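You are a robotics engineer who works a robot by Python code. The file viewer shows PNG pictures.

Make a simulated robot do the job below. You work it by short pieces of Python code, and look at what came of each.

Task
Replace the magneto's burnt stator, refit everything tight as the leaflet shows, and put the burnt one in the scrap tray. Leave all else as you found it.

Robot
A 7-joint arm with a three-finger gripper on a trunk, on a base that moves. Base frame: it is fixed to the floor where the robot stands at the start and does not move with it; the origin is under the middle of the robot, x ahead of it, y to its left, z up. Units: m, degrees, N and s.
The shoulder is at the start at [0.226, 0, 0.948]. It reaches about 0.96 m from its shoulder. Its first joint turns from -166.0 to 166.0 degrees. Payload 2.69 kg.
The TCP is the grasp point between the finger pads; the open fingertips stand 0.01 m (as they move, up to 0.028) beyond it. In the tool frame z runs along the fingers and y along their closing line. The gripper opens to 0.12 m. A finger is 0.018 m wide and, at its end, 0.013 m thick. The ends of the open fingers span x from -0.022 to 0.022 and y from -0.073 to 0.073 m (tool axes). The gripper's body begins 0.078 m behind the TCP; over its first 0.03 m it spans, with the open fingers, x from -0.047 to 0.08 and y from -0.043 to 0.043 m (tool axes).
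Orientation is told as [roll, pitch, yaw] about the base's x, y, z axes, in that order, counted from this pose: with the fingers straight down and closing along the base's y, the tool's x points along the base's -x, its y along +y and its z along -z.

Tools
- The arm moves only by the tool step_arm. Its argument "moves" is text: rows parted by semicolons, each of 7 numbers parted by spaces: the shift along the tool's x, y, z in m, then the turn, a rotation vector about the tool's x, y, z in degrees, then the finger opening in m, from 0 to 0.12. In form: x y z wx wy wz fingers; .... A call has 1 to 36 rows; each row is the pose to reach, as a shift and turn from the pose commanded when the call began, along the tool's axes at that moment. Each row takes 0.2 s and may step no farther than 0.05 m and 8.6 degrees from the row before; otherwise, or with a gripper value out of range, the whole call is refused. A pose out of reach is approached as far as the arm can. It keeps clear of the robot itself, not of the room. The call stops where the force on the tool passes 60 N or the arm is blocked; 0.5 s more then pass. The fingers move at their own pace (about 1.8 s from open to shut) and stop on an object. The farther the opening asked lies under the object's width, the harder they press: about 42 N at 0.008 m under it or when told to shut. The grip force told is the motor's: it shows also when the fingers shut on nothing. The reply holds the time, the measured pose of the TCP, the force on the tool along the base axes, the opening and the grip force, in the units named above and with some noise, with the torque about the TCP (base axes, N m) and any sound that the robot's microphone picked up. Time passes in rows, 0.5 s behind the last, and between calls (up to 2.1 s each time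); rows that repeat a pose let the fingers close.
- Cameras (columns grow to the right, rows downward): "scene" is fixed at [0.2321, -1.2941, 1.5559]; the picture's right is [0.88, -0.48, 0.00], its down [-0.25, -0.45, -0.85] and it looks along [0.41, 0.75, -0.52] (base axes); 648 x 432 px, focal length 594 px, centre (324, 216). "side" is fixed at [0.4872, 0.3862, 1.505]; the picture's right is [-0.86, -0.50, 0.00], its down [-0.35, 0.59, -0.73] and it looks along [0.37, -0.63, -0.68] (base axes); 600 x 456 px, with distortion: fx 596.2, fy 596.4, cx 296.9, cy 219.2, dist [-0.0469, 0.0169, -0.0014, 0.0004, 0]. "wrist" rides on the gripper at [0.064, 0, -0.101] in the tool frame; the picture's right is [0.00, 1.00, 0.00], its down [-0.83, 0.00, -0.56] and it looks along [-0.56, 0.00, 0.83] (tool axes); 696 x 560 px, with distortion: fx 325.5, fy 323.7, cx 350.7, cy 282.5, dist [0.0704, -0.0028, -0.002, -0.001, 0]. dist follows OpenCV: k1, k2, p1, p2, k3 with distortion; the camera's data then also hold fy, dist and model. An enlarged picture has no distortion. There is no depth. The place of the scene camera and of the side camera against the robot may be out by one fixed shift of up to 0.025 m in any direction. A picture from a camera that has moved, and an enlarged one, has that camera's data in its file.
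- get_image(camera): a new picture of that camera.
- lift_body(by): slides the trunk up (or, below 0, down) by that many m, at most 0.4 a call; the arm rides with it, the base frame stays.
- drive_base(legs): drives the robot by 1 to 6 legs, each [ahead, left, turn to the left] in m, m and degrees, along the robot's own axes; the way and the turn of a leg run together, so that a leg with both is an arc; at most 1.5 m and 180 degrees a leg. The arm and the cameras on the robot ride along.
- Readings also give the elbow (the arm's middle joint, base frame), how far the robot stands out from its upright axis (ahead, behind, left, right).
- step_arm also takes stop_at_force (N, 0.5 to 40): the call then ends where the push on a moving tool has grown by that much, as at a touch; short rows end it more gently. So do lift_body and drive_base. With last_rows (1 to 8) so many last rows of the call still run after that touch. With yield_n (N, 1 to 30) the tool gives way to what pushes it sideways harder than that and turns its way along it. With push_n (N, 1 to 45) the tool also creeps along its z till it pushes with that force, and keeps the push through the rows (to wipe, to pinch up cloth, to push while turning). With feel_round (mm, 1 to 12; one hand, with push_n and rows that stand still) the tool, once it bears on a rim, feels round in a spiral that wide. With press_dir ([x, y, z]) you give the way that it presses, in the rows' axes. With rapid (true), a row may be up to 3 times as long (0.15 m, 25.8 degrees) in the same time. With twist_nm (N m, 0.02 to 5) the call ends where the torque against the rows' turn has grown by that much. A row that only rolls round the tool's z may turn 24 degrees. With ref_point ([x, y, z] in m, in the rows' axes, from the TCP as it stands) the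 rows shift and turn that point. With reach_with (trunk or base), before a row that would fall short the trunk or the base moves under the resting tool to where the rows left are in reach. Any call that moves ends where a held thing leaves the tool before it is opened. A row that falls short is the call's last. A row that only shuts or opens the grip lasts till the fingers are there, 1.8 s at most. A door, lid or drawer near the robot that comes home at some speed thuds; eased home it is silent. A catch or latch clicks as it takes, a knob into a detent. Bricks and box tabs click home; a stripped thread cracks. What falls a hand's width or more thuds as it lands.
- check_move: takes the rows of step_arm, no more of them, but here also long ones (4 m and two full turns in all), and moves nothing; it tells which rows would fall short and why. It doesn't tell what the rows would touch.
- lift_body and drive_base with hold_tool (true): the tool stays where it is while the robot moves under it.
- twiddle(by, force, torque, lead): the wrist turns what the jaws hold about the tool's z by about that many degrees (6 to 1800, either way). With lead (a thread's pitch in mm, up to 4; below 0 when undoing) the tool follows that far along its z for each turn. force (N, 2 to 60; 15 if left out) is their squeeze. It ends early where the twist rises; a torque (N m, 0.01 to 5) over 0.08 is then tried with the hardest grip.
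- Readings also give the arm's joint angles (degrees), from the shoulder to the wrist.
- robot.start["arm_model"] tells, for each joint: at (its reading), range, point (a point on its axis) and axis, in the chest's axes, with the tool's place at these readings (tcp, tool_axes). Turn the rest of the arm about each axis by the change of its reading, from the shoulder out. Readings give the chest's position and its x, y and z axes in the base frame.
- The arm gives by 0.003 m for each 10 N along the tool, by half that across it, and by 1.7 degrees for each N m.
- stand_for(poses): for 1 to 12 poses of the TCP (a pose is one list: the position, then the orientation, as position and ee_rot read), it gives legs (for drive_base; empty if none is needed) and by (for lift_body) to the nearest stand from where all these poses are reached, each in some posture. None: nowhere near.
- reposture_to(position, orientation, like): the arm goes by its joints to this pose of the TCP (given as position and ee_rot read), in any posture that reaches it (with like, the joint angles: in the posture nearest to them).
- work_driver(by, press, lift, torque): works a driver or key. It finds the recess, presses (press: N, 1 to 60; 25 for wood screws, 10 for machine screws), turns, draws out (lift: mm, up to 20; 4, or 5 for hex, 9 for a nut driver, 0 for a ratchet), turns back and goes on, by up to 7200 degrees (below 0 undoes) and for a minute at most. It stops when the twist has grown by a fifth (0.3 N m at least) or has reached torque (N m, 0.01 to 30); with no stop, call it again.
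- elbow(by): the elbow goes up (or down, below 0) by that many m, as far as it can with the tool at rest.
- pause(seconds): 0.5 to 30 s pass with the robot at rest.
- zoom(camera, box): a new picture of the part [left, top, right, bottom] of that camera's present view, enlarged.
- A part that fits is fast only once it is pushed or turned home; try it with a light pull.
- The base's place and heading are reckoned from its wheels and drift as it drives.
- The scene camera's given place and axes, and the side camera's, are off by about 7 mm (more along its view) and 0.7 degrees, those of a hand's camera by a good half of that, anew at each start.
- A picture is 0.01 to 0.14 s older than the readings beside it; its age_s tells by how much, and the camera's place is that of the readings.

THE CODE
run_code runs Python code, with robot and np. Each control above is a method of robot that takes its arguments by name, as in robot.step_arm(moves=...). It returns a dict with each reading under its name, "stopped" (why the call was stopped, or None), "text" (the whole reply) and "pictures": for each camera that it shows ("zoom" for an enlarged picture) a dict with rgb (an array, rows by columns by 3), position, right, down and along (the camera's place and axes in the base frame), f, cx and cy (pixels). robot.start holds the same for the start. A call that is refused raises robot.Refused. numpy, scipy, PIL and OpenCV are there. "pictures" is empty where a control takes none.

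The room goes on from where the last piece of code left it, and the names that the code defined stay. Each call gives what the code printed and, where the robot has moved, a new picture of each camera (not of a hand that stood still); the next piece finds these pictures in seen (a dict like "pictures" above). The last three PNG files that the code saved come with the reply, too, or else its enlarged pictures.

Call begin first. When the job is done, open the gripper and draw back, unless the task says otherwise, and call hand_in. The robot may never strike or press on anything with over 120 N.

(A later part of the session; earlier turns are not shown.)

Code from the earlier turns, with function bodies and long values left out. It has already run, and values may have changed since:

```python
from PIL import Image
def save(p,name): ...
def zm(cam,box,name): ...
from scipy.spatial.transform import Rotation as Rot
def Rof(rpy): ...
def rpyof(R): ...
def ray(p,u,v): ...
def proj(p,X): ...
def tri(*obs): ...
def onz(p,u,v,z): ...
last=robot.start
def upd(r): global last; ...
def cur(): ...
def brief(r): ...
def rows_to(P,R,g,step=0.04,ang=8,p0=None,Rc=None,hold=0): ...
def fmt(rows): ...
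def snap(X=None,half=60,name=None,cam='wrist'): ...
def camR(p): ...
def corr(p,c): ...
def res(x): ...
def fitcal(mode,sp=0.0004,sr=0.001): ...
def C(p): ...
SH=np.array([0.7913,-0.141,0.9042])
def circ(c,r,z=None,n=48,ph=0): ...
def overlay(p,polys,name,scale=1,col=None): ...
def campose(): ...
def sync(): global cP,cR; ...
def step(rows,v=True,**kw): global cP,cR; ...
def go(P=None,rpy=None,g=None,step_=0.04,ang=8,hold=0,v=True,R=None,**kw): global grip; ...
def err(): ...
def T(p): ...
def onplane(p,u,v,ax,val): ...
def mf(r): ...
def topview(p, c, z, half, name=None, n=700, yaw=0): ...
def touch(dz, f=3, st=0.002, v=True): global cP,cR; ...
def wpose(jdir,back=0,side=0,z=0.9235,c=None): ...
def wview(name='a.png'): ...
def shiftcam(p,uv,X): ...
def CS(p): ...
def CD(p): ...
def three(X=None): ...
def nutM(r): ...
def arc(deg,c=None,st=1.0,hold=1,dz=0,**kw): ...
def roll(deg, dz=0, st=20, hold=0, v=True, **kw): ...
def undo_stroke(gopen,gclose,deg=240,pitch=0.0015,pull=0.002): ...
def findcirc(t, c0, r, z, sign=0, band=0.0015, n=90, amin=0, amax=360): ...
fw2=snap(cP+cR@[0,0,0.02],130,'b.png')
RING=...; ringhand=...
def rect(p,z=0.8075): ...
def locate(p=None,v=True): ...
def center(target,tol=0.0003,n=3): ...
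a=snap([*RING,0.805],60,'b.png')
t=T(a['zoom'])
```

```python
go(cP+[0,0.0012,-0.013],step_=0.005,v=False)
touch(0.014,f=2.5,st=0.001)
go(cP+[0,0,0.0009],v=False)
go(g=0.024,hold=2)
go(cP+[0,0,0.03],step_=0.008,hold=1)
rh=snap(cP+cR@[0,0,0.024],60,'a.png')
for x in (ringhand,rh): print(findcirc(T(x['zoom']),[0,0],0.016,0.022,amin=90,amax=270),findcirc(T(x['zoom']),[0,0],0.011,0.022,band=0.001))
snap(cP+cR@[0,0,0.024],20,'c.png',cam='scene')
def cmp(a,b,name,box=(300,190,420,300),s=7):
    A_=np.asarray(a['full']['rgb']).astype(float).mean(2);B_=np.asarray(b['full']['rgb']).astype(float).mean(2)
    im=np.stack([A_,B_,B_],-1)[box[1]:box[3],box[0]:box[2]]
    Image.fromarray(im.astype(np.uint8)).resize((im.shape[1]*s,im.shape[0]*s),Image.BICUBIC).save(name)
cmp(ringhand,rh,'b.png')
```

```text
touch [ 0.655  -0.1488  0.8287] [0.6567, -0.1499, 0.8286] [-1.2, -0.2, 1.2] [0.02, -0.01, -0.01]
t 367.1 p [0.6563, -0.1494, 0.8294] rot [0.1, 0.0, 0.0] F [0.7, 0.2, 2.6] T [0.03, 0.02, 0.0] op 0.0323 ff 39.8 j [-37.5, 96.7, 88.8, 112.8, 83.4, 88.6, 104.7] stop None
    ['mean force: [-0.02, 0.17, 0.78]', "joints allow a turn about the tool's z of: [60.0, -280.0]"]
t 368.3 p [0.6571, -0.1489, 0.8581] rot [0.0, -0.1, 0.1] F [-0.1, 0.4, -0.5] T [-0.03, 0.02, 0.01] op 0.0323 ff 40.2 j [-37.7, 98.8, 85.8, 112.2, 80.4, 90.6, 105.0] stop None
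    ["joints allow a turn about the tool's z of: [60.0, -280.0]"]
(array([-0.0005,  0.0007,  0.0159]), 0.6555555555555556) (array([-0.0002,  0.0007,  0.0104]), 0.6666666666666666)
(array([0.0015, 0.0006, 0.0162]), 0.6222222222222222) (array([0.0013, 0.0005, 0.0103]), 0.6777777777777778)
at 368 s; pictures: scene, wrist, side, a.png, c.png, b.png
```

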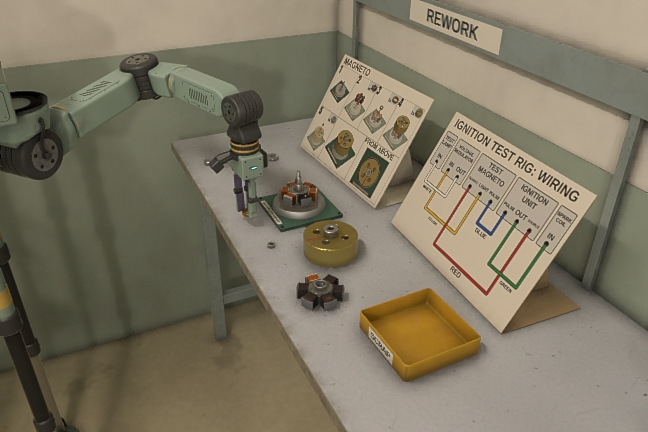

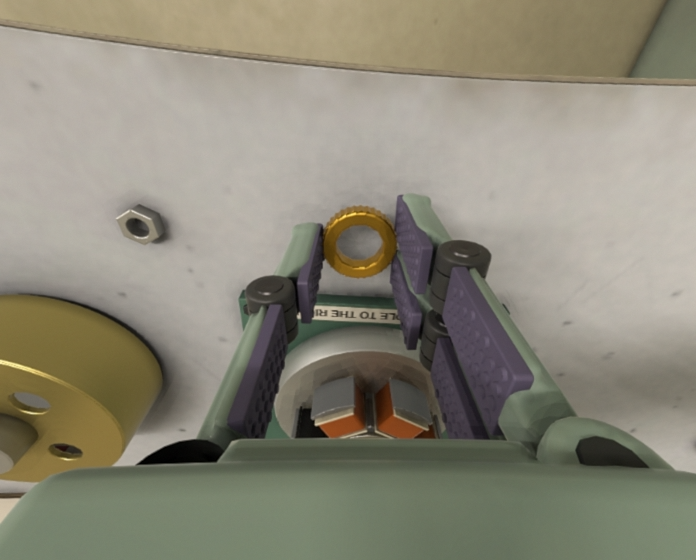

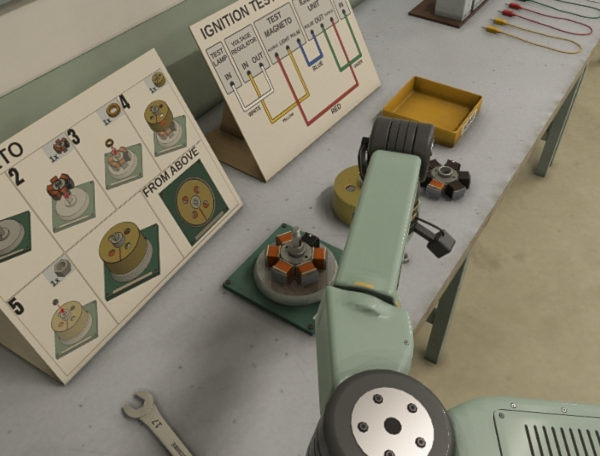

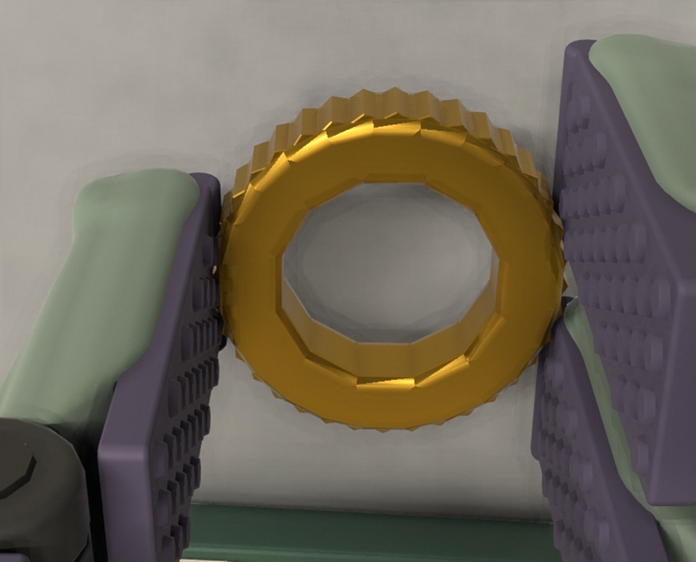

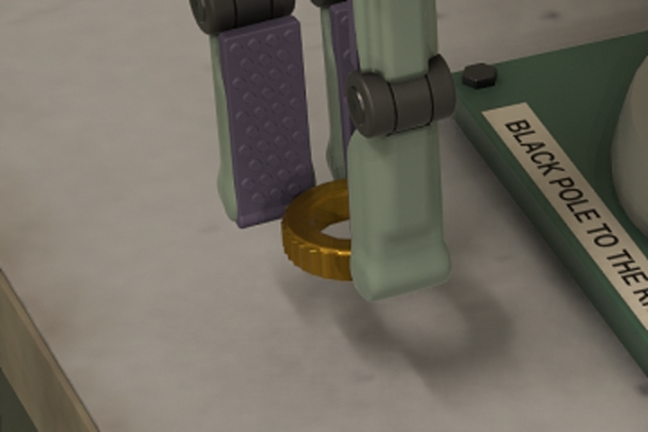

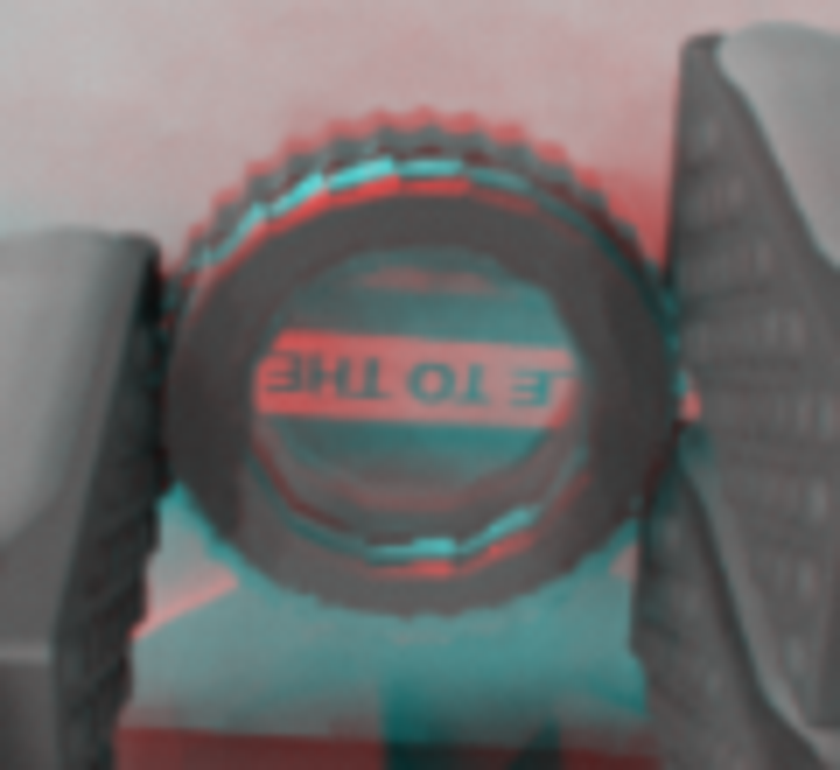

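```python
go([cP[0],cP[1],0.955],v=False)
go([0.7908,-0.1415,0.955],[0,0,-3.5],v=False)
go([0.7908,-0.1415,0.94],step_=0.005,hold=1,v=False); locate()
touch(0.018,f=3,st=0.003); P=locate()
snap(cP+cR@[0,0,0.024],60,'a.png');snap(SH-[0,0,0.025],22,'c.png',cam='scene');
```

```text
cc 0.935 TCP [ 0.7922 -0.1414  0.9397] rel axis mm [ 0.91 -0.41] e [0.31 0.44] dz 0.6 rpy [ 0.17 -0.21 -2.99] yaw -2.55
no touch [ 0.7908 -0.1415  0.922 ] [0.7909, -0.1428, 0.9226] [0.0, -0.3, -1.1] [0.01, 0.0, -0.01]
cc 0.979 TCP [ 0.7919 -0.1413  0.9218] rel axis mm [ 0.6  -0.31] e [-0.37 -0.47] dz -0.5 rpy [ 0.11 -0.23 -2.99] yaw -2.80
at 373 s; pictures: scene, wrist, side, a.png, c.png
```

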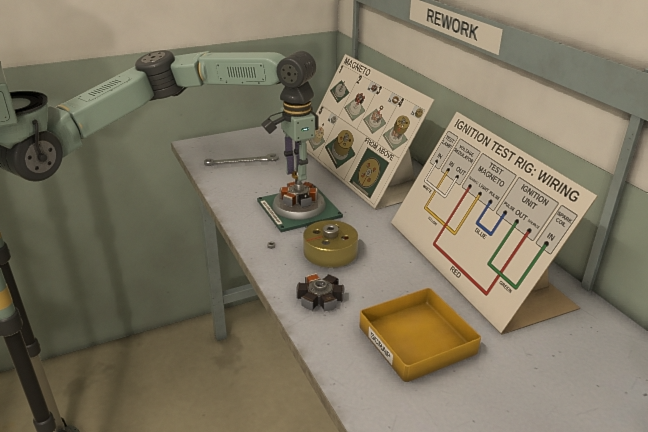

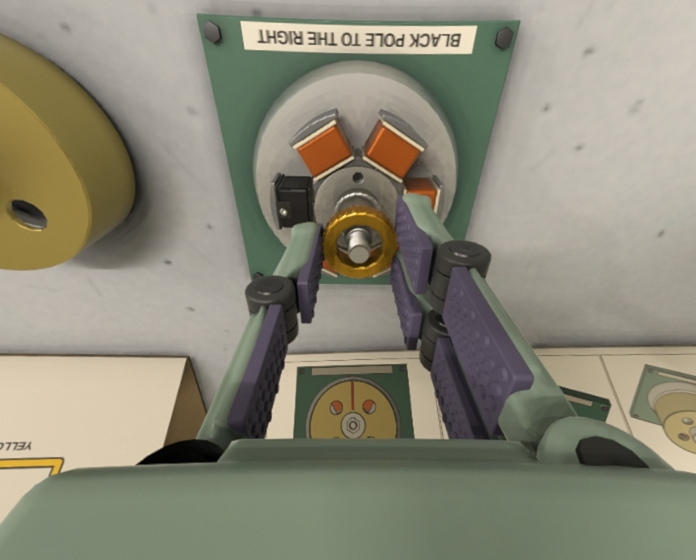

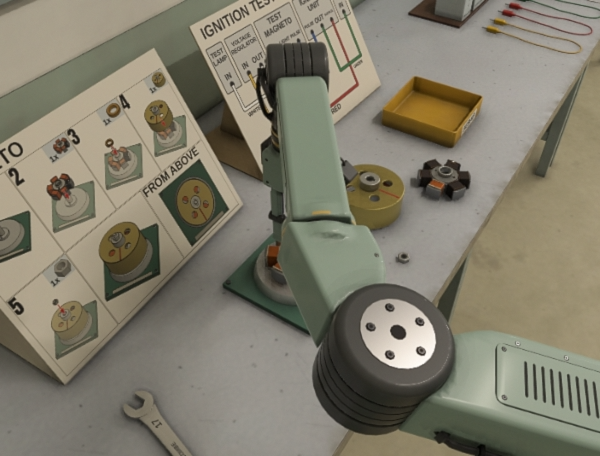

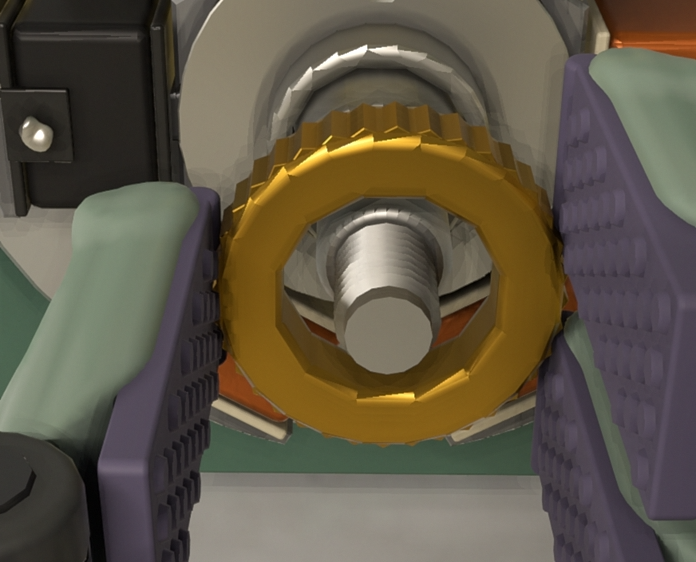

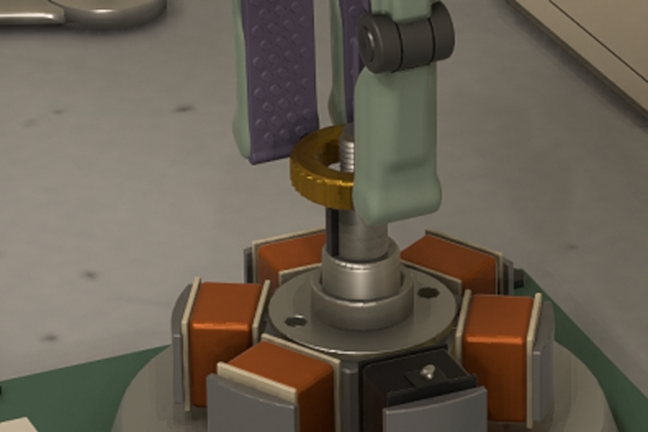

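```python
touch(0.03,f=3,st=0.0015); P=locate()
r=go(hold=3)
snap(cP+cR@[0,0,0.024],60,'a.png');snap(SH-[0,0,0.035],22,'c.png',cam='scene');
```

```text
touch [ 0.7908 -0.1415  0.899 ] [0.7918, -0.1424, 0.8987] [0.0, -0.1, 0.2] [-0.07, -0.04, -0.01]
cc 0.887 TCP [ 0.7915 -0.1417  0.8994] rel axis mm [ 0.18 -0.72] e [0.8  0.17] dz 0.1 rpy [ 0.18 -0.31 -2.89] yaw -3.01
t 377.9 p [0.7918, -0.1423, 0.8987] rot [-0.1, -0.2, -3.0] F [-1.8, -1.8, -0.2] T [-0.06, 0.01, 0.0] op 0.0323 ff 40.7 j [-27.2, 99.9, 85.4, 81.2, 81.0, 95.8, 128.1] stop None
    ['mean force: [-0.83, -1.87, -0.02]', "joints allow a turn about the tool's z of: [40.0, -310.0]"]
at 378 s; pictures: scene, wrist, side, a.png, c.png
```

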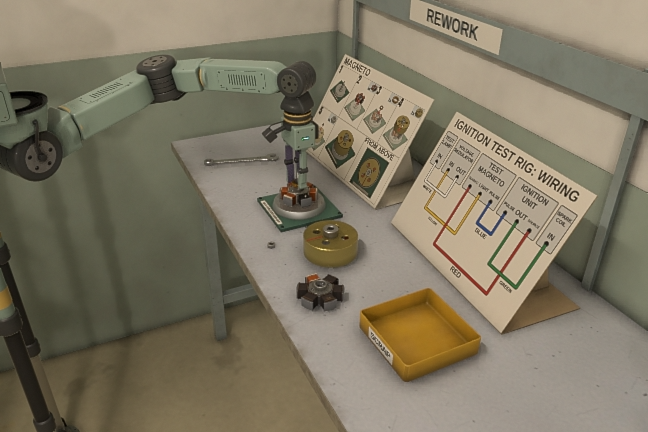

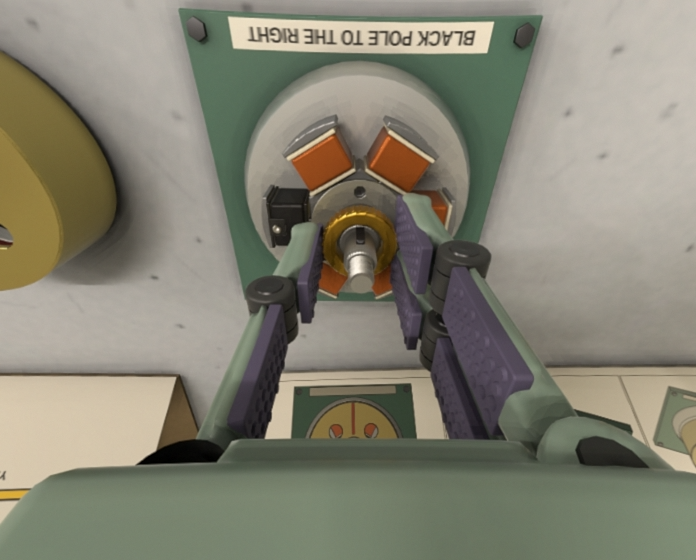

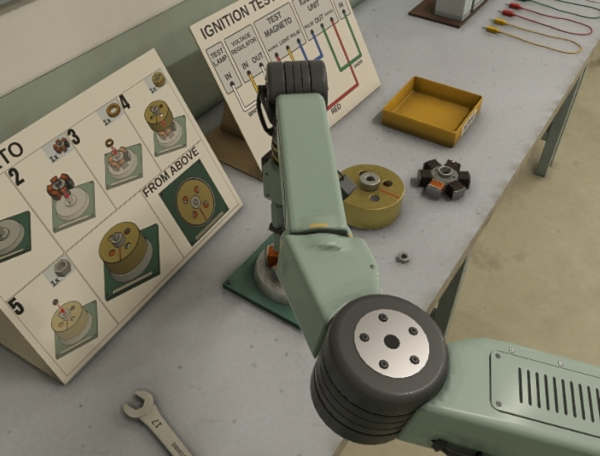

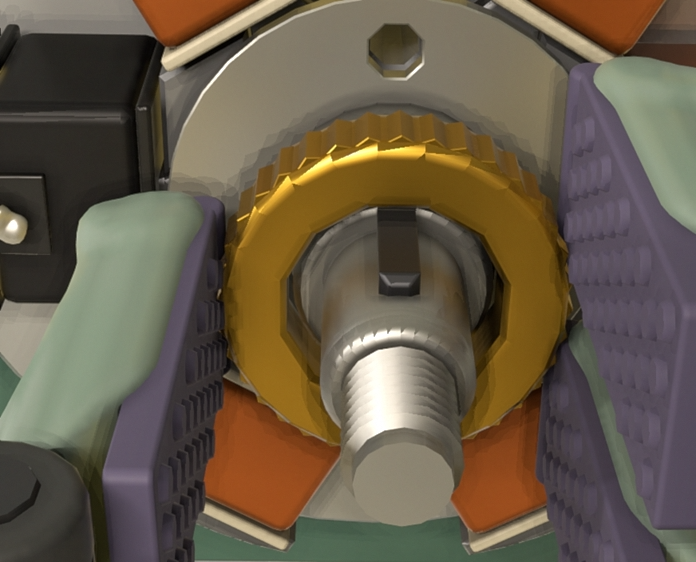

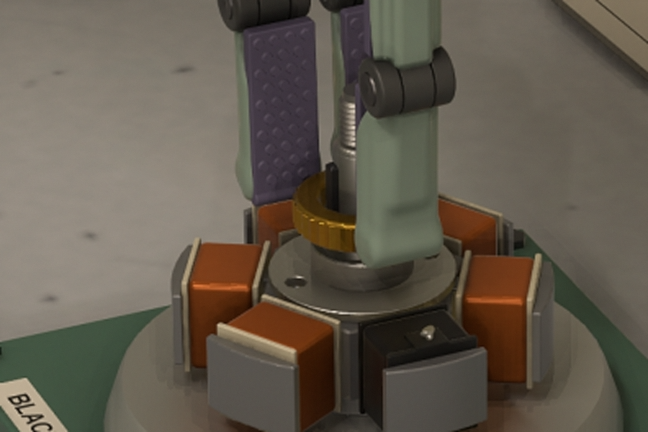

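```python
go(cP+[0,0.0003,-0.0008],g=0.027,hold=2)
for k in range(2): roll(120,st=15,hold=2)
for k in range(4): r=roll(-60,-0.00025,st=12,hold=2,twist_nm=0.2)
ringin=240
r=go(cP+[0,0,0.0035],hold=2); go(cP-[0,0,0.0028],hold=2)
snap(cP+cR@[0,0,0.024],60,'a.png');snap(SH-[0,0,0.035],22,'c.png',cam='scene');
```

```text
t 378.7 p [0.7918, -0.1423, 0.8987] rot [-0.1, -0.2, -3.0] F [-1.1, -2.5, 2.4] T [0.0, 0.0, 0.05] op 0.0323 ff 21.7 j [-27.2, 99.9, 85.4, 81.2, 81.0, 95.8, 128.1] stop None
    ['mean force: [-1.54, -2.21, 1.81]', "joints allow a turn about the tool's z of: [40.0, -310.0]"]
t 380.8 p [0.7913, -0.1415, 0.8984] rot [-0.1, -0.1, 116.5] F [-0.3, -1.7, 0.3] T [-0.03, 0.02, -0.08] op 0.0323 ff 22.4 j [-27.3, 105.1, 91.6, 81.2, 74.9, 90.7, 9.7] stop None
    ['mean force: [-0.26, -1.73, -0.22]', "joints allow a turn about the tool's z of: [160.0, -190.0]"]
t 382.9 p [0.7917, -0.1418, 0.899] rot [0.0, 0.1, -123.0] F [-1.4, -2.5, -0.2] T [-0.07, 0.03, -0.08] op 0.0323 ff 21.8 j [-26.8, 110.7, 98.3, 81.3, 68.3, 85.3, -109.0] stop None
    ['mean force: [-1.3, -2.54, -0.47]', "joints allow a turn about the tool's z of: [280.0, -70.0]"]
t 384.4 p [0.7919, -0.1413, 0.8988] rot [0.0, 0.0, 177.0] F [-1.1, -2.9, -2.3] T [-0.07, 0.0, 0.08] op 0.0323 ff 21.7 j [-27.2, 106.7, 93.5, 81.0, 72.8, 89.3, -50.3] stop None
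    ['mean force: [-2.09, -3.14, -0.89]', "joints allow a turn about the tool's z of: [220.0, -130.0]"]
t 385.9 p [0.7921, -0.1423, 0.898] rot [0.0, 0.0, 116.9] F [-0.8, -1.9, -1.5] T [0.0, 0.01, 0.01] op 0.0323 ff 21.3 j [-27.3, 103.5, 89.7, 81.1, 76.7, 92.3, 9.1] stop None
    ['mean force: [-0.98, -2.73, -1.29]', "joints allow a turn about the tool's z of: [160.0, -190.0]"]
t 387.4 p [0.7922, -0.1425, 0.8978] rot [-0.1, 0.1, 56.4] F [1.1, -4.1, 0.2] T [0.0, 0.03, 0.07] op 0.0323 ff 21.8 j [-27.3, 100.9, 86.7, 81.1, 79.6, 94.7, 68.9] stop None
    ['mean force: [1.32, -3.19, -0.4]', "joints allow a turn about the tool's z of: [100.0, -250.0]"]
t 389.0 p [0.7921, -0.1428, 0.8975] rot [-0.1, -0.2, -3.5] F [0.3, -3.9, 0.2] T [0.07, 0.0, 0.05] op 0.0323 ff 21.5 j [-27.2, 99.0, 84.5, 81.3, 82.0, 96.4, 128.5] stop None
    ['mean force: [-1.79, -2.87, -0.66]', "joints allow a turn about the tool's z of: [40.0, -310.0]"]
t 389.7 p [0.7922, -0.1428, 0.8975] rot [-0.1, 0.0, -3.8] F [-2.6, -2.4, -8.3] T [-0.1, 0.06, 0.09] op 0.0323 ff 21.9 j [-27.1, 99.0, 84.5, 81.2, 81.8, 96.6, 128.7] stop None
    ['mean force: [-2.43, -2.94, -8.09]', "joints allow a turn about the tool's z of: [40.0, -310.0]"]
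t 390.4 p [0.7922, -0.1428, 0.8975] rot [-0.1, 0.0, -3.8] F [-1.9, -2.4, -1.7] T [-0.05, 0.05, 0.02] op 0.0323 ff 21.6 j [-27.1, 99.0, 84.6, 81.1, 81.9, 96.6, 128.7] stop None
    ['mean force: [-2.03, -2.64, -3.25]', "joints allow a turn about the tool's z of: [40.0, -310.0]"]
at 390 s; pictures: scene, wrist, side, a.png, c.png
```

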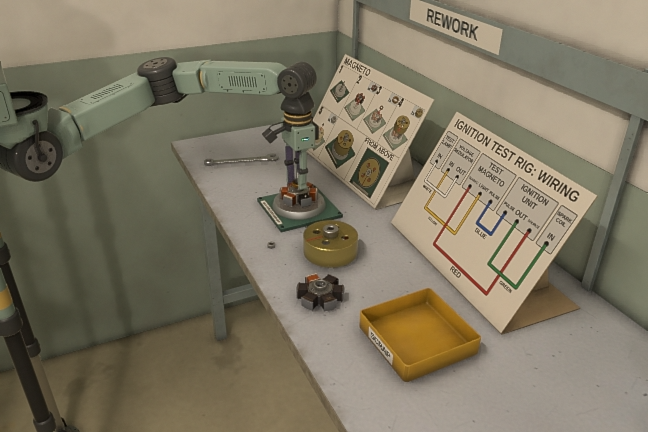

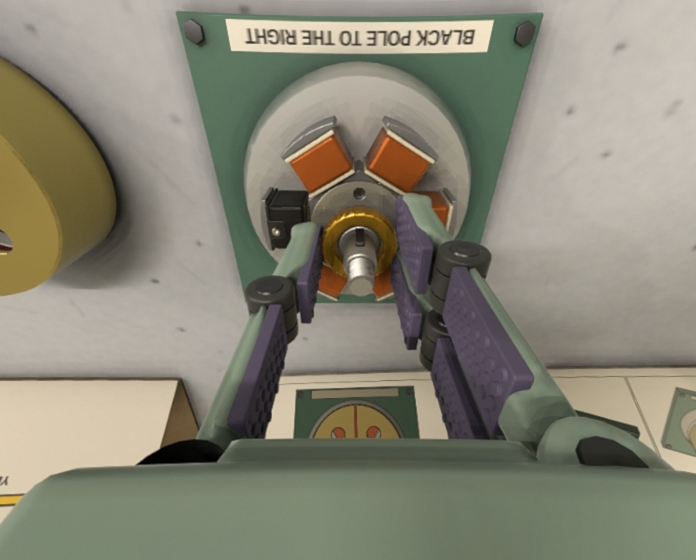

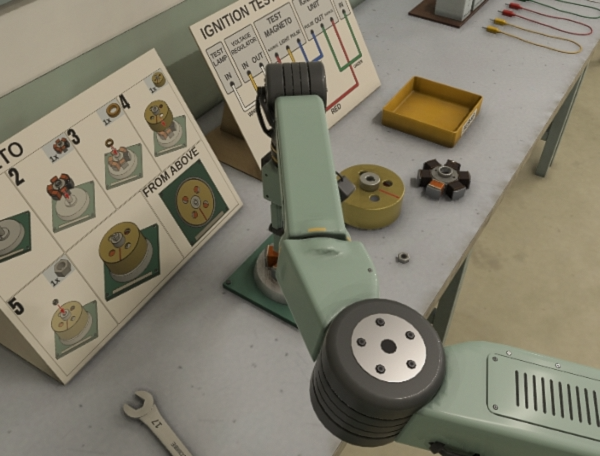

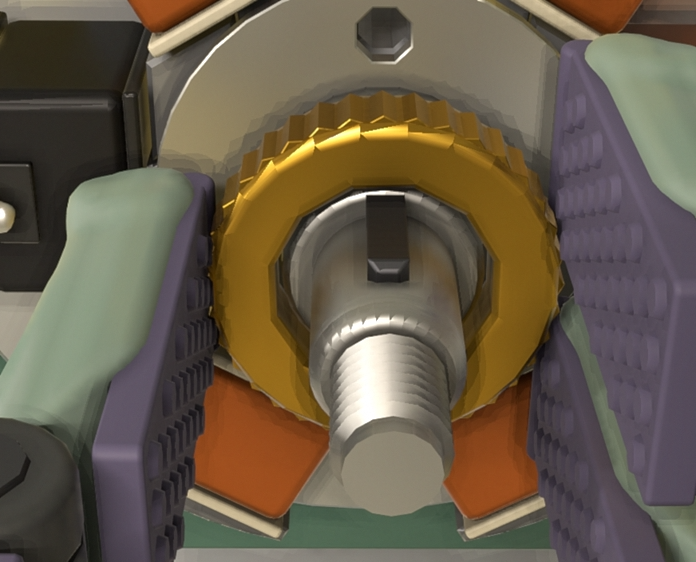

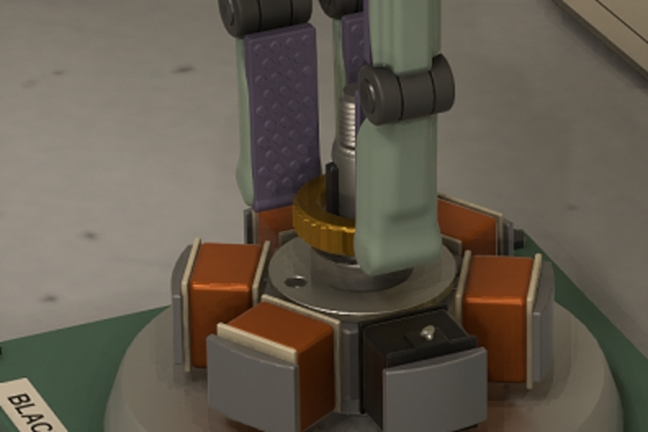

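```python
def yaw360():
    y=rpyof(cR)[2]; return y if y>-60 else y+360
def do_stroke(gopen,gclose,deg=240,pitch=0.0015,tw=0.15,dz0=0):
    go(g=gopen,v=False)
    roll(deg,dz0,st=24,v=False)
    go(g=gclose,hold=1,v=False); op=last['opening']; y0=yaw360()
    r=roll(-deg,-pitch*deg/360,st=8,hold=2,v=False,twist_nm=tw)
    print('z %.4f'%cP[2],r['position'],'op',op,r['opening'],'F',mf(r),'T',r['torque'],'turned %.0f'%(y0-yaw360()),r['stopped'])
    return r,y0-yaw360()
for k in range(5):
    r,d_=do_stroke(0.041,0.024,dz0=-0.002 if k==0 else 0); ringin+=d_
    if r['stopped']: break
print(ringin)
snap(cP+cR@[0,0,0.024],60,'a.png');snap(SH-[0,0,0.035],22,'c.png',cam='scene');
```

```text
z 0.8949 [0.7914, -0.1422, 0.8949] op 0.0325 0.0325 F [-3.22 -1.51  0.39] T [-0.24, 0.15, 0.01] turned 240 None
z 0.8939 [0.7911, -0.1415, 0.894] op 0.0324 0.0324 F [-3.73 -1.12  0.12] T [-0.17, 0.13, 0.06] turned 240 None
z 0.8929 [0.7911, -0.1419, 0.894] op 0.0323 0.0323 F [-1.78 -2.15 -0.03] T [-0.04, 0.07, -0.02] turned 240 None
z 0.8925 [0.7936, -0.1423, 0.8929] op 0.0323 0.0323 F [-0.2  0.2 -0.4] T [0.03, -0.04, -0.21] turned 109 stopped in row 15: the torque grew by the amount asked; the commanded pose is now the measured one
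1068.757216524871
at 432 s; pictures: scene, wrist, side, a.png, c.png
```

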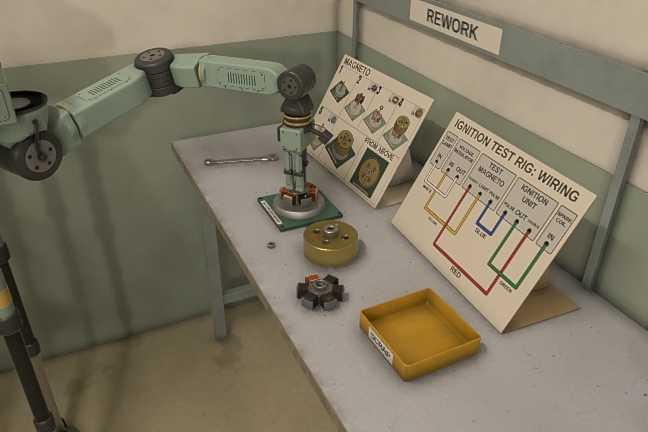

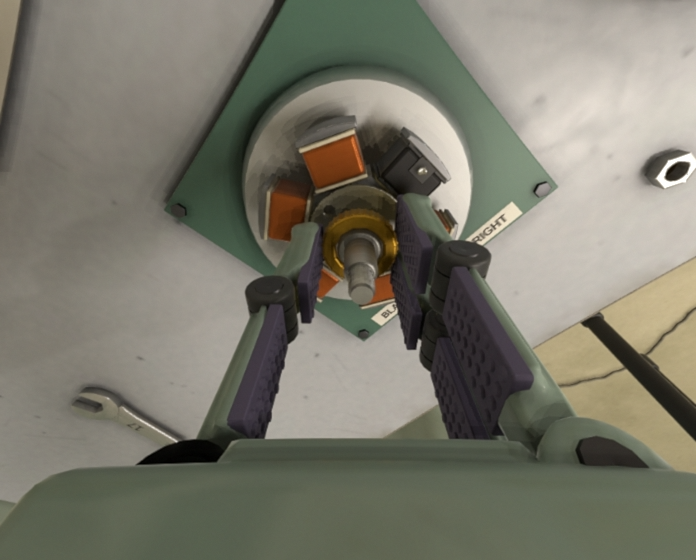

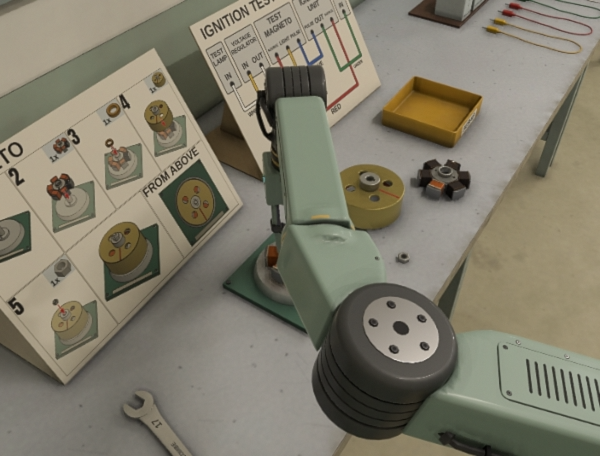

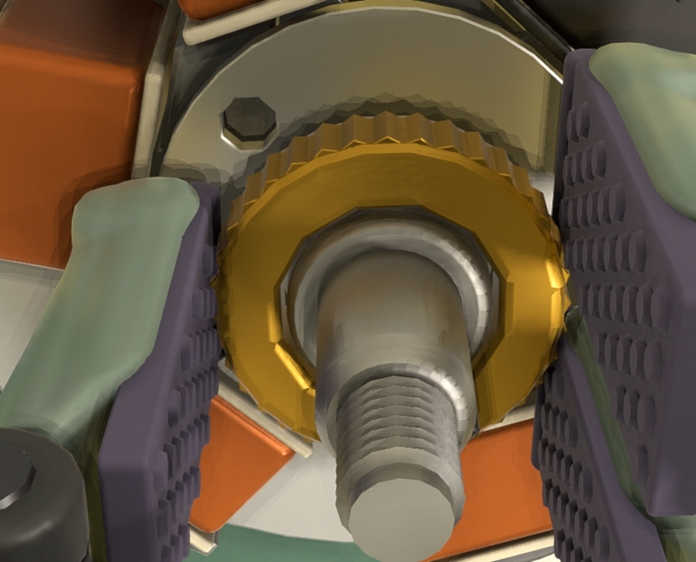

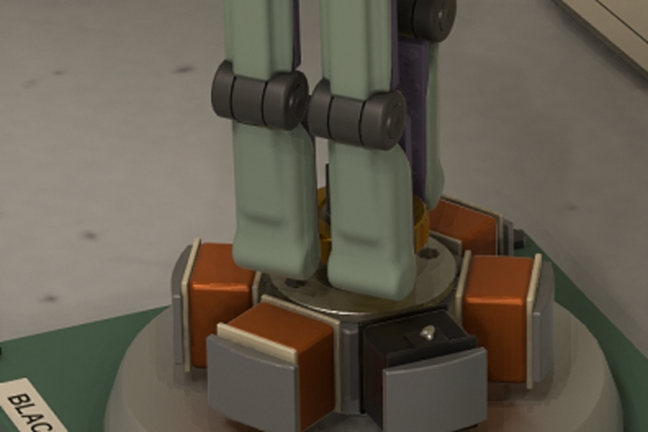

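```python
cR=Rof([0,0,rpyof(cR)[2]])
go(g=0.0,hold=1,v=False)
y0=last['ee_rot'][2]
def tz(n=3):
    return np.mean([upd(robot.pause(seconds=0.5))['torque'][2] for _ in range(n)])
for k in range(16):
    r=roll(-2,st=1,hold=1,v=False); m=np.mean([r['torque'][2],tz(2),]); print('%.1f'%(y0-r['ee_rot'][2]),'cmd',2*k+2,mf(r),r['torque'],'%.2f'%m,r['opening'])
    if m>0.5: break
snap(cP+cR@[0,0,0.024],60,'a.png');
```

```text
1.0 cmd 2 [-0.3 -0.4  0.2] [-0.01, -0.02, 0.24] 0.23 0.0323
2.9 cmd 4 [-0.5 -0.2  0.2] [-0.02, 0.0, 0.24] 0.25 0.0323
4.9 cmd 6 [-0.4  0.5  0.4] [-0.01, -0.02, 0.32] 0.29 0.0323
7.3 cmd 8 [0.  0.5 0.4] [-0.02, -0.02, 0.05] 0.03 0.0323
8.8 cmd 10 [-0.7  0.3 -0.2] [0.0, 0.0, 0.32] 0.34 0.0323
10.6 cmd 12 [-1.1 -0.8 -0.8] [0.0, -0.04, 0.34] 0.33 0.0323
13.1 cmd 14 [-0.3 -0.3 -0.7] [-0.01, -0.04, 0.35] 0.33 0.0323
14.6 cmd 16 [-0.5 -0.1 -0.4] [0.04, 0.01, 0.34] 0.32 0.0323
16.7 cmd 18 [-0.7  0.3  0.2] [0.0, 0.0, 0.46] 0.45 0.0323
18.5 cmd 20 [ 0.3 -0.1 -0.4] [-0.04, 0.02, 0.45] 0.43 0.0323
20.8 cmd 22 [-0.6 -0.7  0.2] [0.02, 0.0, 0.44] 0.44 0.0323
22.8 cmd 24 [-1.1  0.1  0.1] [-0.04, 0.01, 0.41] 0.38 0.0323
24.7 cmd 26 [ 0.4  0.2 -0.3] [0.0, 0.01, 0.32] 0.20 0.0323
27.0 cmd 28 [-1.1 -0.2 -0.4] [-0.02, 0.02, 0.22] 0.23 0.0323
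28.8 cmd 30 [-1.3  0.7  0.4] [0.03, 0.01, 0.31] 0.33 0.0323
30.6 cmd 32 [-1.7 -0.1 -3.1] [0.02, -0.07, 0.35] 0.35 0.0323
at 460 s; pictures: scene, wrist, side, a.png
```

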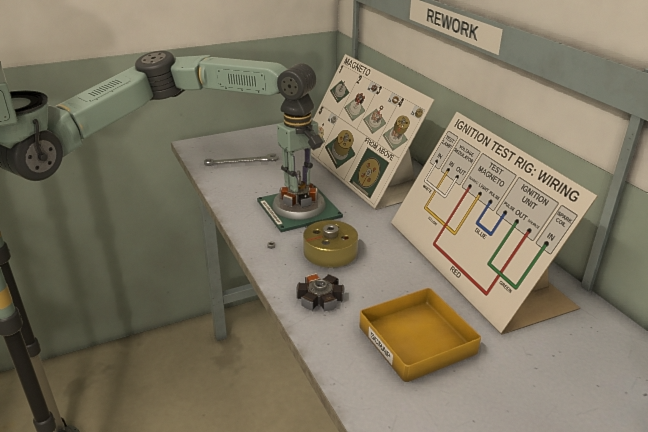

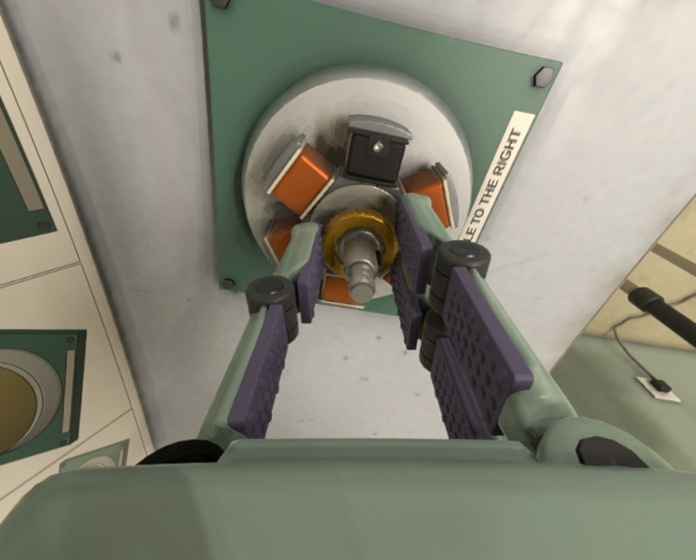

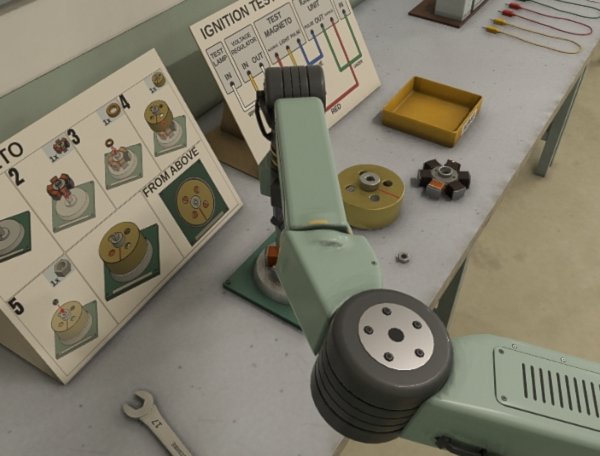

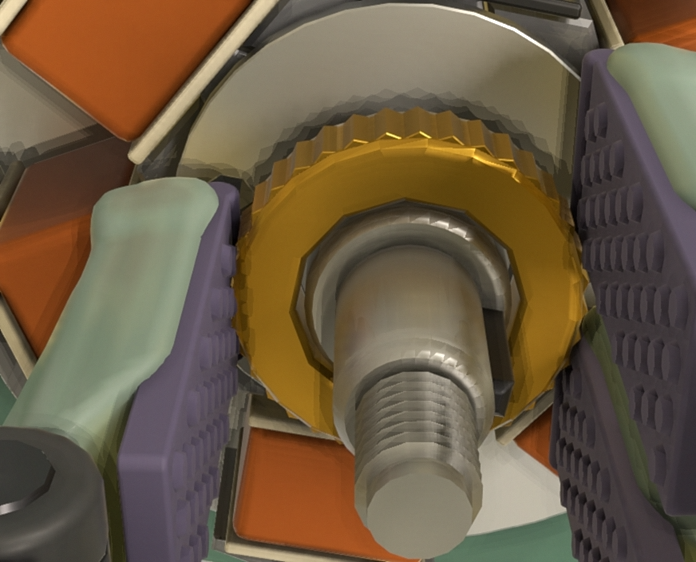

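```python
go(g=0.041,v=False)
roll(6.5-yaw360(),st=20,v=False)
go([0.7910,-0.1412,0.8922],[0,0,6.5],hold=1,v=False)
go(g=0.0,hold=2)
b0=snap(cP+cR@[0,0,0.024],60,'a.png')
y0=last['ee_rot'][2]
for k in range(5):
    r=roll(-2,st=1,hold=1,v=False); m=np.mean([r['torque'][2],tz(1),]); print('%.1f'%(y0-r['ee_rot'][2]),'cmd',2*k+2,mf(r),r['torque'],'%.2f'%m,r['opening'])
    if m>0.55: break
b1=snap(cP+cR@[0,0,0.024],60,'b.png')
go(g=0.042,hold=1,v=False)
go([cP[0],cP[1],0.96],[0,0,-3.5],step_=0.012,v=False)
ringS2=snap(SH-[0,0,0.035],22,'c.png',cam='scene');
```

```text
t 464.3 p [0.7898, -0.1425, 0.8942] rot [-0.2, 0.0, 7.4] F [0.3, -1.8, -0.2] T [-0.03, -0.05, 0.08] op 0.0326 ff 42.1 j [-27.4, 98.6, 84.8, 81.9, 82.1, 96.1, 117.3] stop None
    ['mean force: [0.12, -1.23, 0.41]', "joints allow a turn about the tool's z of: [50.0, -300.0]"]
1.5 cmd 2 [ 3.2 -3.1  0.3] [0.04, -0.08, 0.32] 0.30 0.0323
3.4 cmd 4 [ 2.8 -2.2  1. ] [-0.09, -0.08, 0.43] 0.42 0.0323
5.3 cmd 6 [ 2.1 -1.3  2.4] [-0.11, -0.12, 0.37] 0.40 0.0323
7.6 cmd 8 [ 4.1 -3.1  2.6] [-0.01, -0.1, 0.39] 0.39 0.0327
9.1 cmd 10 [ 2.4 -3.3  0.6] [-0.03, -0.05, 0.4] 0.40 0.0327
at 473 s; pictures: scene, wrist, side, a.png, b.png, c.png
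```

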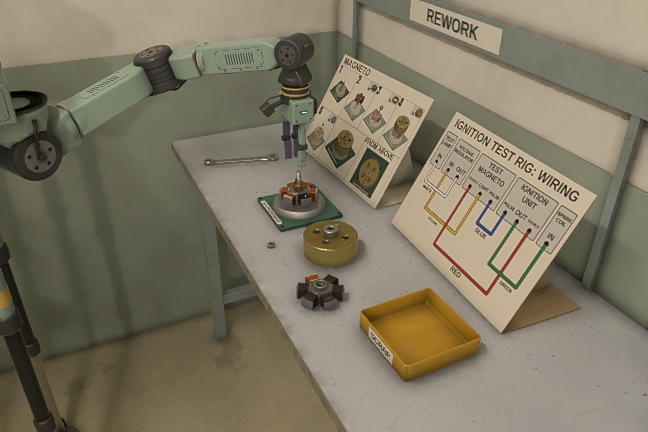

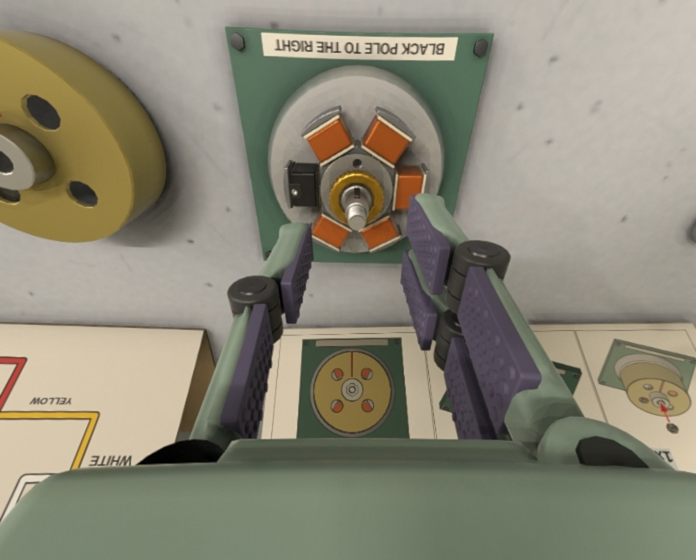

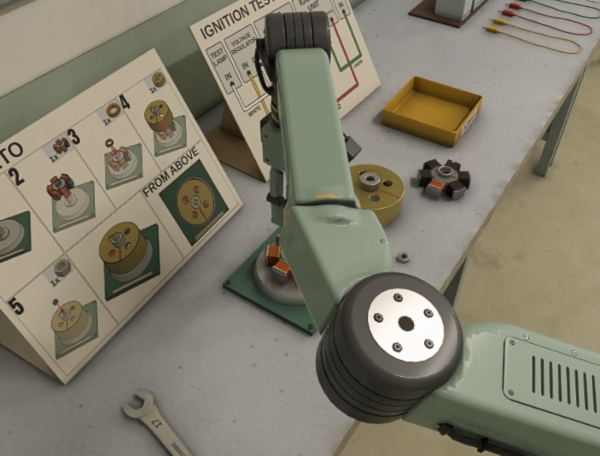

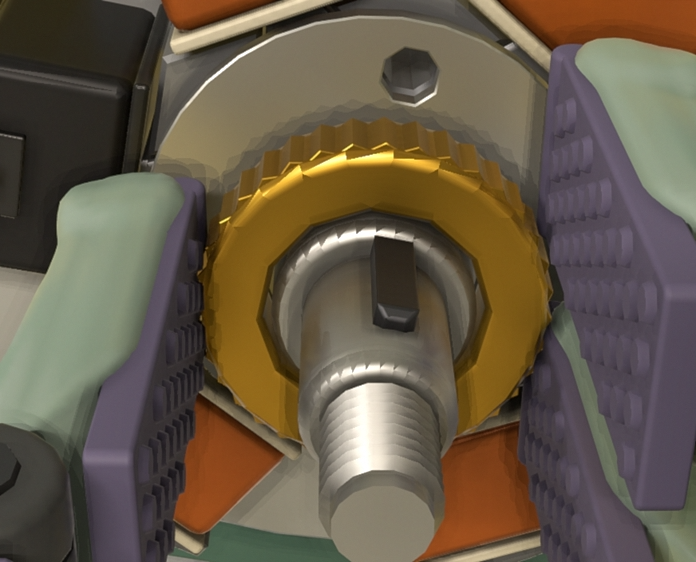

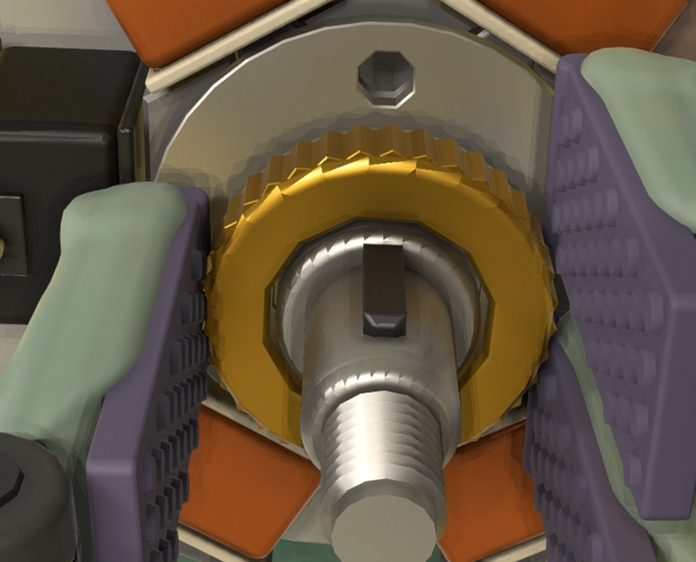

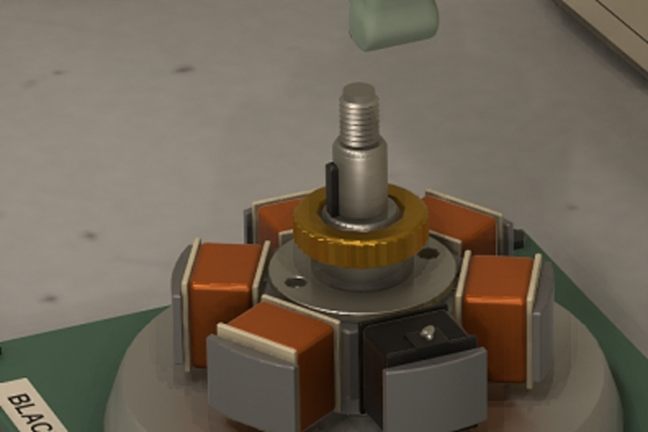

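```python
go([0.7665,-0.3455,0.96],[0,0,-3.5],g=0.046,v=False)
go([0.7665,-0.3455,0.90],step_=0.015,hold=2); err()
a=snap([0.7665,-0.3455,0.86],80,'a.png'); t=T(a['zoom']); c_,q_=findcirc(t,[0,0],0.0167,0.90-0.8625,band=0.002); print(c_,q_)
go(cP+cR@[c_[0]-0.0002,c_[1]-0.0003,0],v=False)
touch(0.03,f=3)
go(cP+[0,0,0.0015],v=False,hold=1)
a=snap([0.7665,-0.3455,0.86],90,'b.png'); t=T(a['zoom']); print(findcirc(t,[0,0],0.0167,cP[2]-0.8625)); print('was',findcirc(T(fw2['zoom']),[0,0],0.0167,0.016))
```

```text
t 476.0 p [0.7679, -0.3454, 0.9019] rot [-0.5, -0.2, -2.8] F [0.5, 0.7, 0.6] T [0.01, 0.01, -0.01] op 0.0459 ff 0.1 j [0.5, 99.9, 87.6, 63.0, 82.2, 96.1, 118.6] stop None
    ['mean force: [0.37, 0.09, -0.33]', "joints allow a turn about the tool's z of: [50.0, -290.0]"]
cam-cmd mm [0.9 0.6 1.3] read-cmd [1.4 0.1 1.9] cam rpy [-0.45 -0.11 -2.75] cmd rpy [ 0.   0.  -3.5]
[0.002  0.0011 0.0166] 0.8222222222222222
touch [ 0.7648 -0.3446  0.8775] [0.7654, -0.345, 0.8774] [0.2, 0.1, 0.6] [0.02, 0.0, 0.04]
(array([-0.0008, -0.    ,  0.0167]), 0.6333333333333333)
was (array([0.0004, 0.0005, 0.0167]), 0.6)
at 481 s; pictures: scene, wrist, side, a.png, b.png
```

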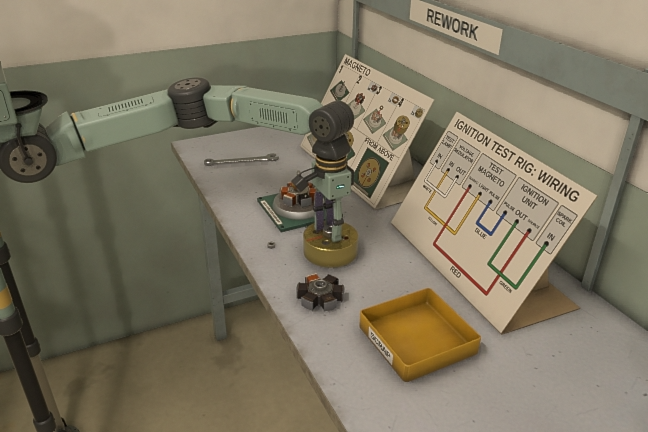

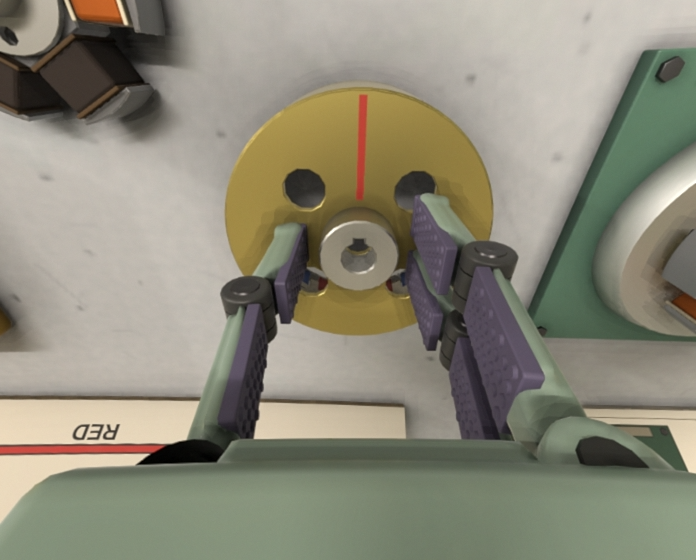

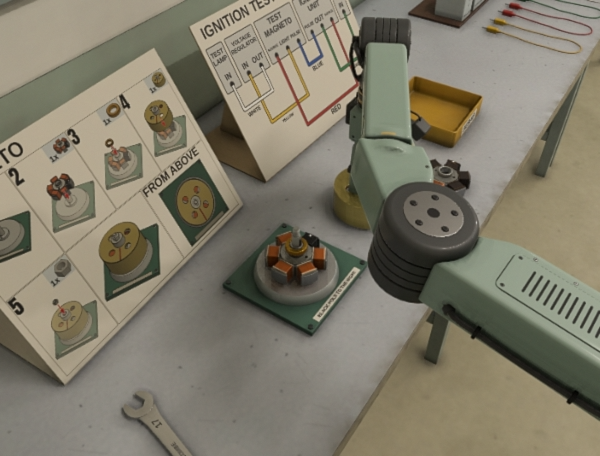

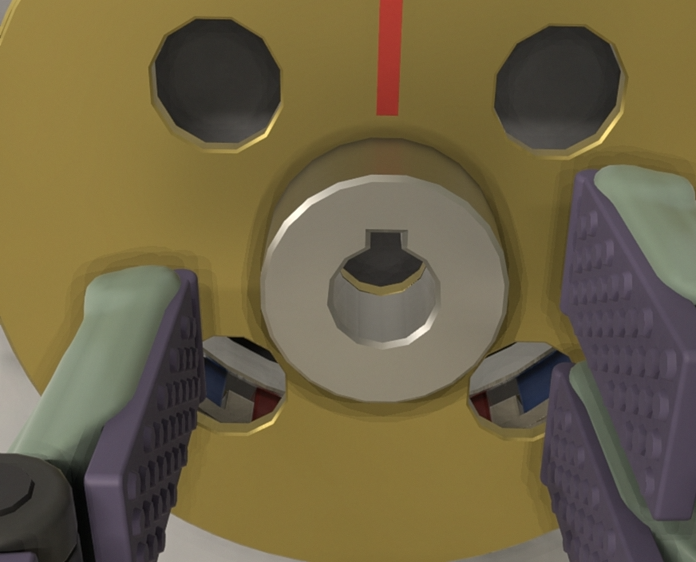

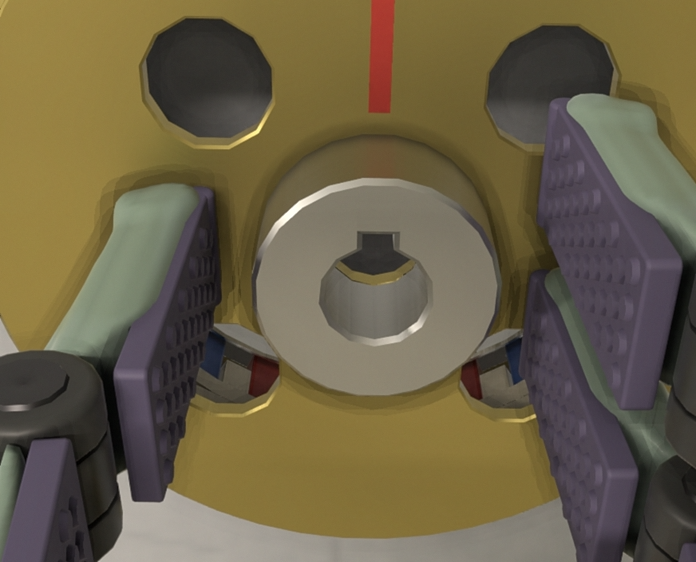

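```python
def syncR():
    global cR
    cR=Rot.from_matrix([campose()[1],cur()[1]]).mean().as_matrix()
go(cP+[0,0,0.004],v=False,hold=2); syncR(); print(rpyof(cR))
go(cP+[0.0008,-0.0003,0],[0,0,-3.3],hold=2,v=False)
go(cP-[0,0,0.004],v=False,hold=2); err()
a=snap([0.7665,-0.3455,0.86],90); t=T(a['zoom']); print(findcirc(t,[0,0],0.0167,cP[2]-0.8625))
go(g=0.0,hold=2)
go(cP+[0,0,0.03],step_=0.004,hold=2)
fw3=snap(cP+cR@[0,0,0.02],130,'a.png'); print(findcirc(T(fw3['zoom']),[0,0],0.0167,0.016))
cmp(fw2,fw3,'b.png',(215,75,505,345),3)
```

```text
[-0.4629 -0.1566 -2.8083]
cam-cmd mm [ 1.1 -0.   0.2] read-cmd [ 2.  -0.8 -1.3] cam rpy [ 0.22  0.12 -3.32] cmd rpy [ 0.   0.  -3.3]
(array([0.    , 0.0004, 0.0167]), 0.6333333333333333)
t 484.1 p [0.7676, -0.3457, 0.8777] rot [0.3, 0.0, -3.3] F [-0.1, -0.7, -0.2] T [0.16, 0.04, 0.04] op 0.0331 ff 41.7 j [0.5, 98.3, 88.9, 63.7, 83.1, 94.9, 118.7] stop None
    ['mean force: [0.12, 0.2, 0.15]', "joints allow a turn about the tool's z of: [50.0, -290.0]"]
t 487.0 p [0.7663, -0.3459, 0.908] rot [0.3, 0.1, -3.3] F [-0.4, 0.4, -11.4] T [-0.03, 0.01, -0.01] op 0.0331 ff 42.1 j [1.0, 100.6, 87.6, 62.2, 81.7, 97.3, 119.3] stop None
    ['mean force: [-0.03, 0.1, -11.02]', "joints allow a turn about the tool's z of: [50.0, -300.0]"]
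(array([0.0004, 0.0005, 0.0167]), 0.5888888888888889)
at 487 s; pictures: scene, wrist, side, a.png, b.png
```

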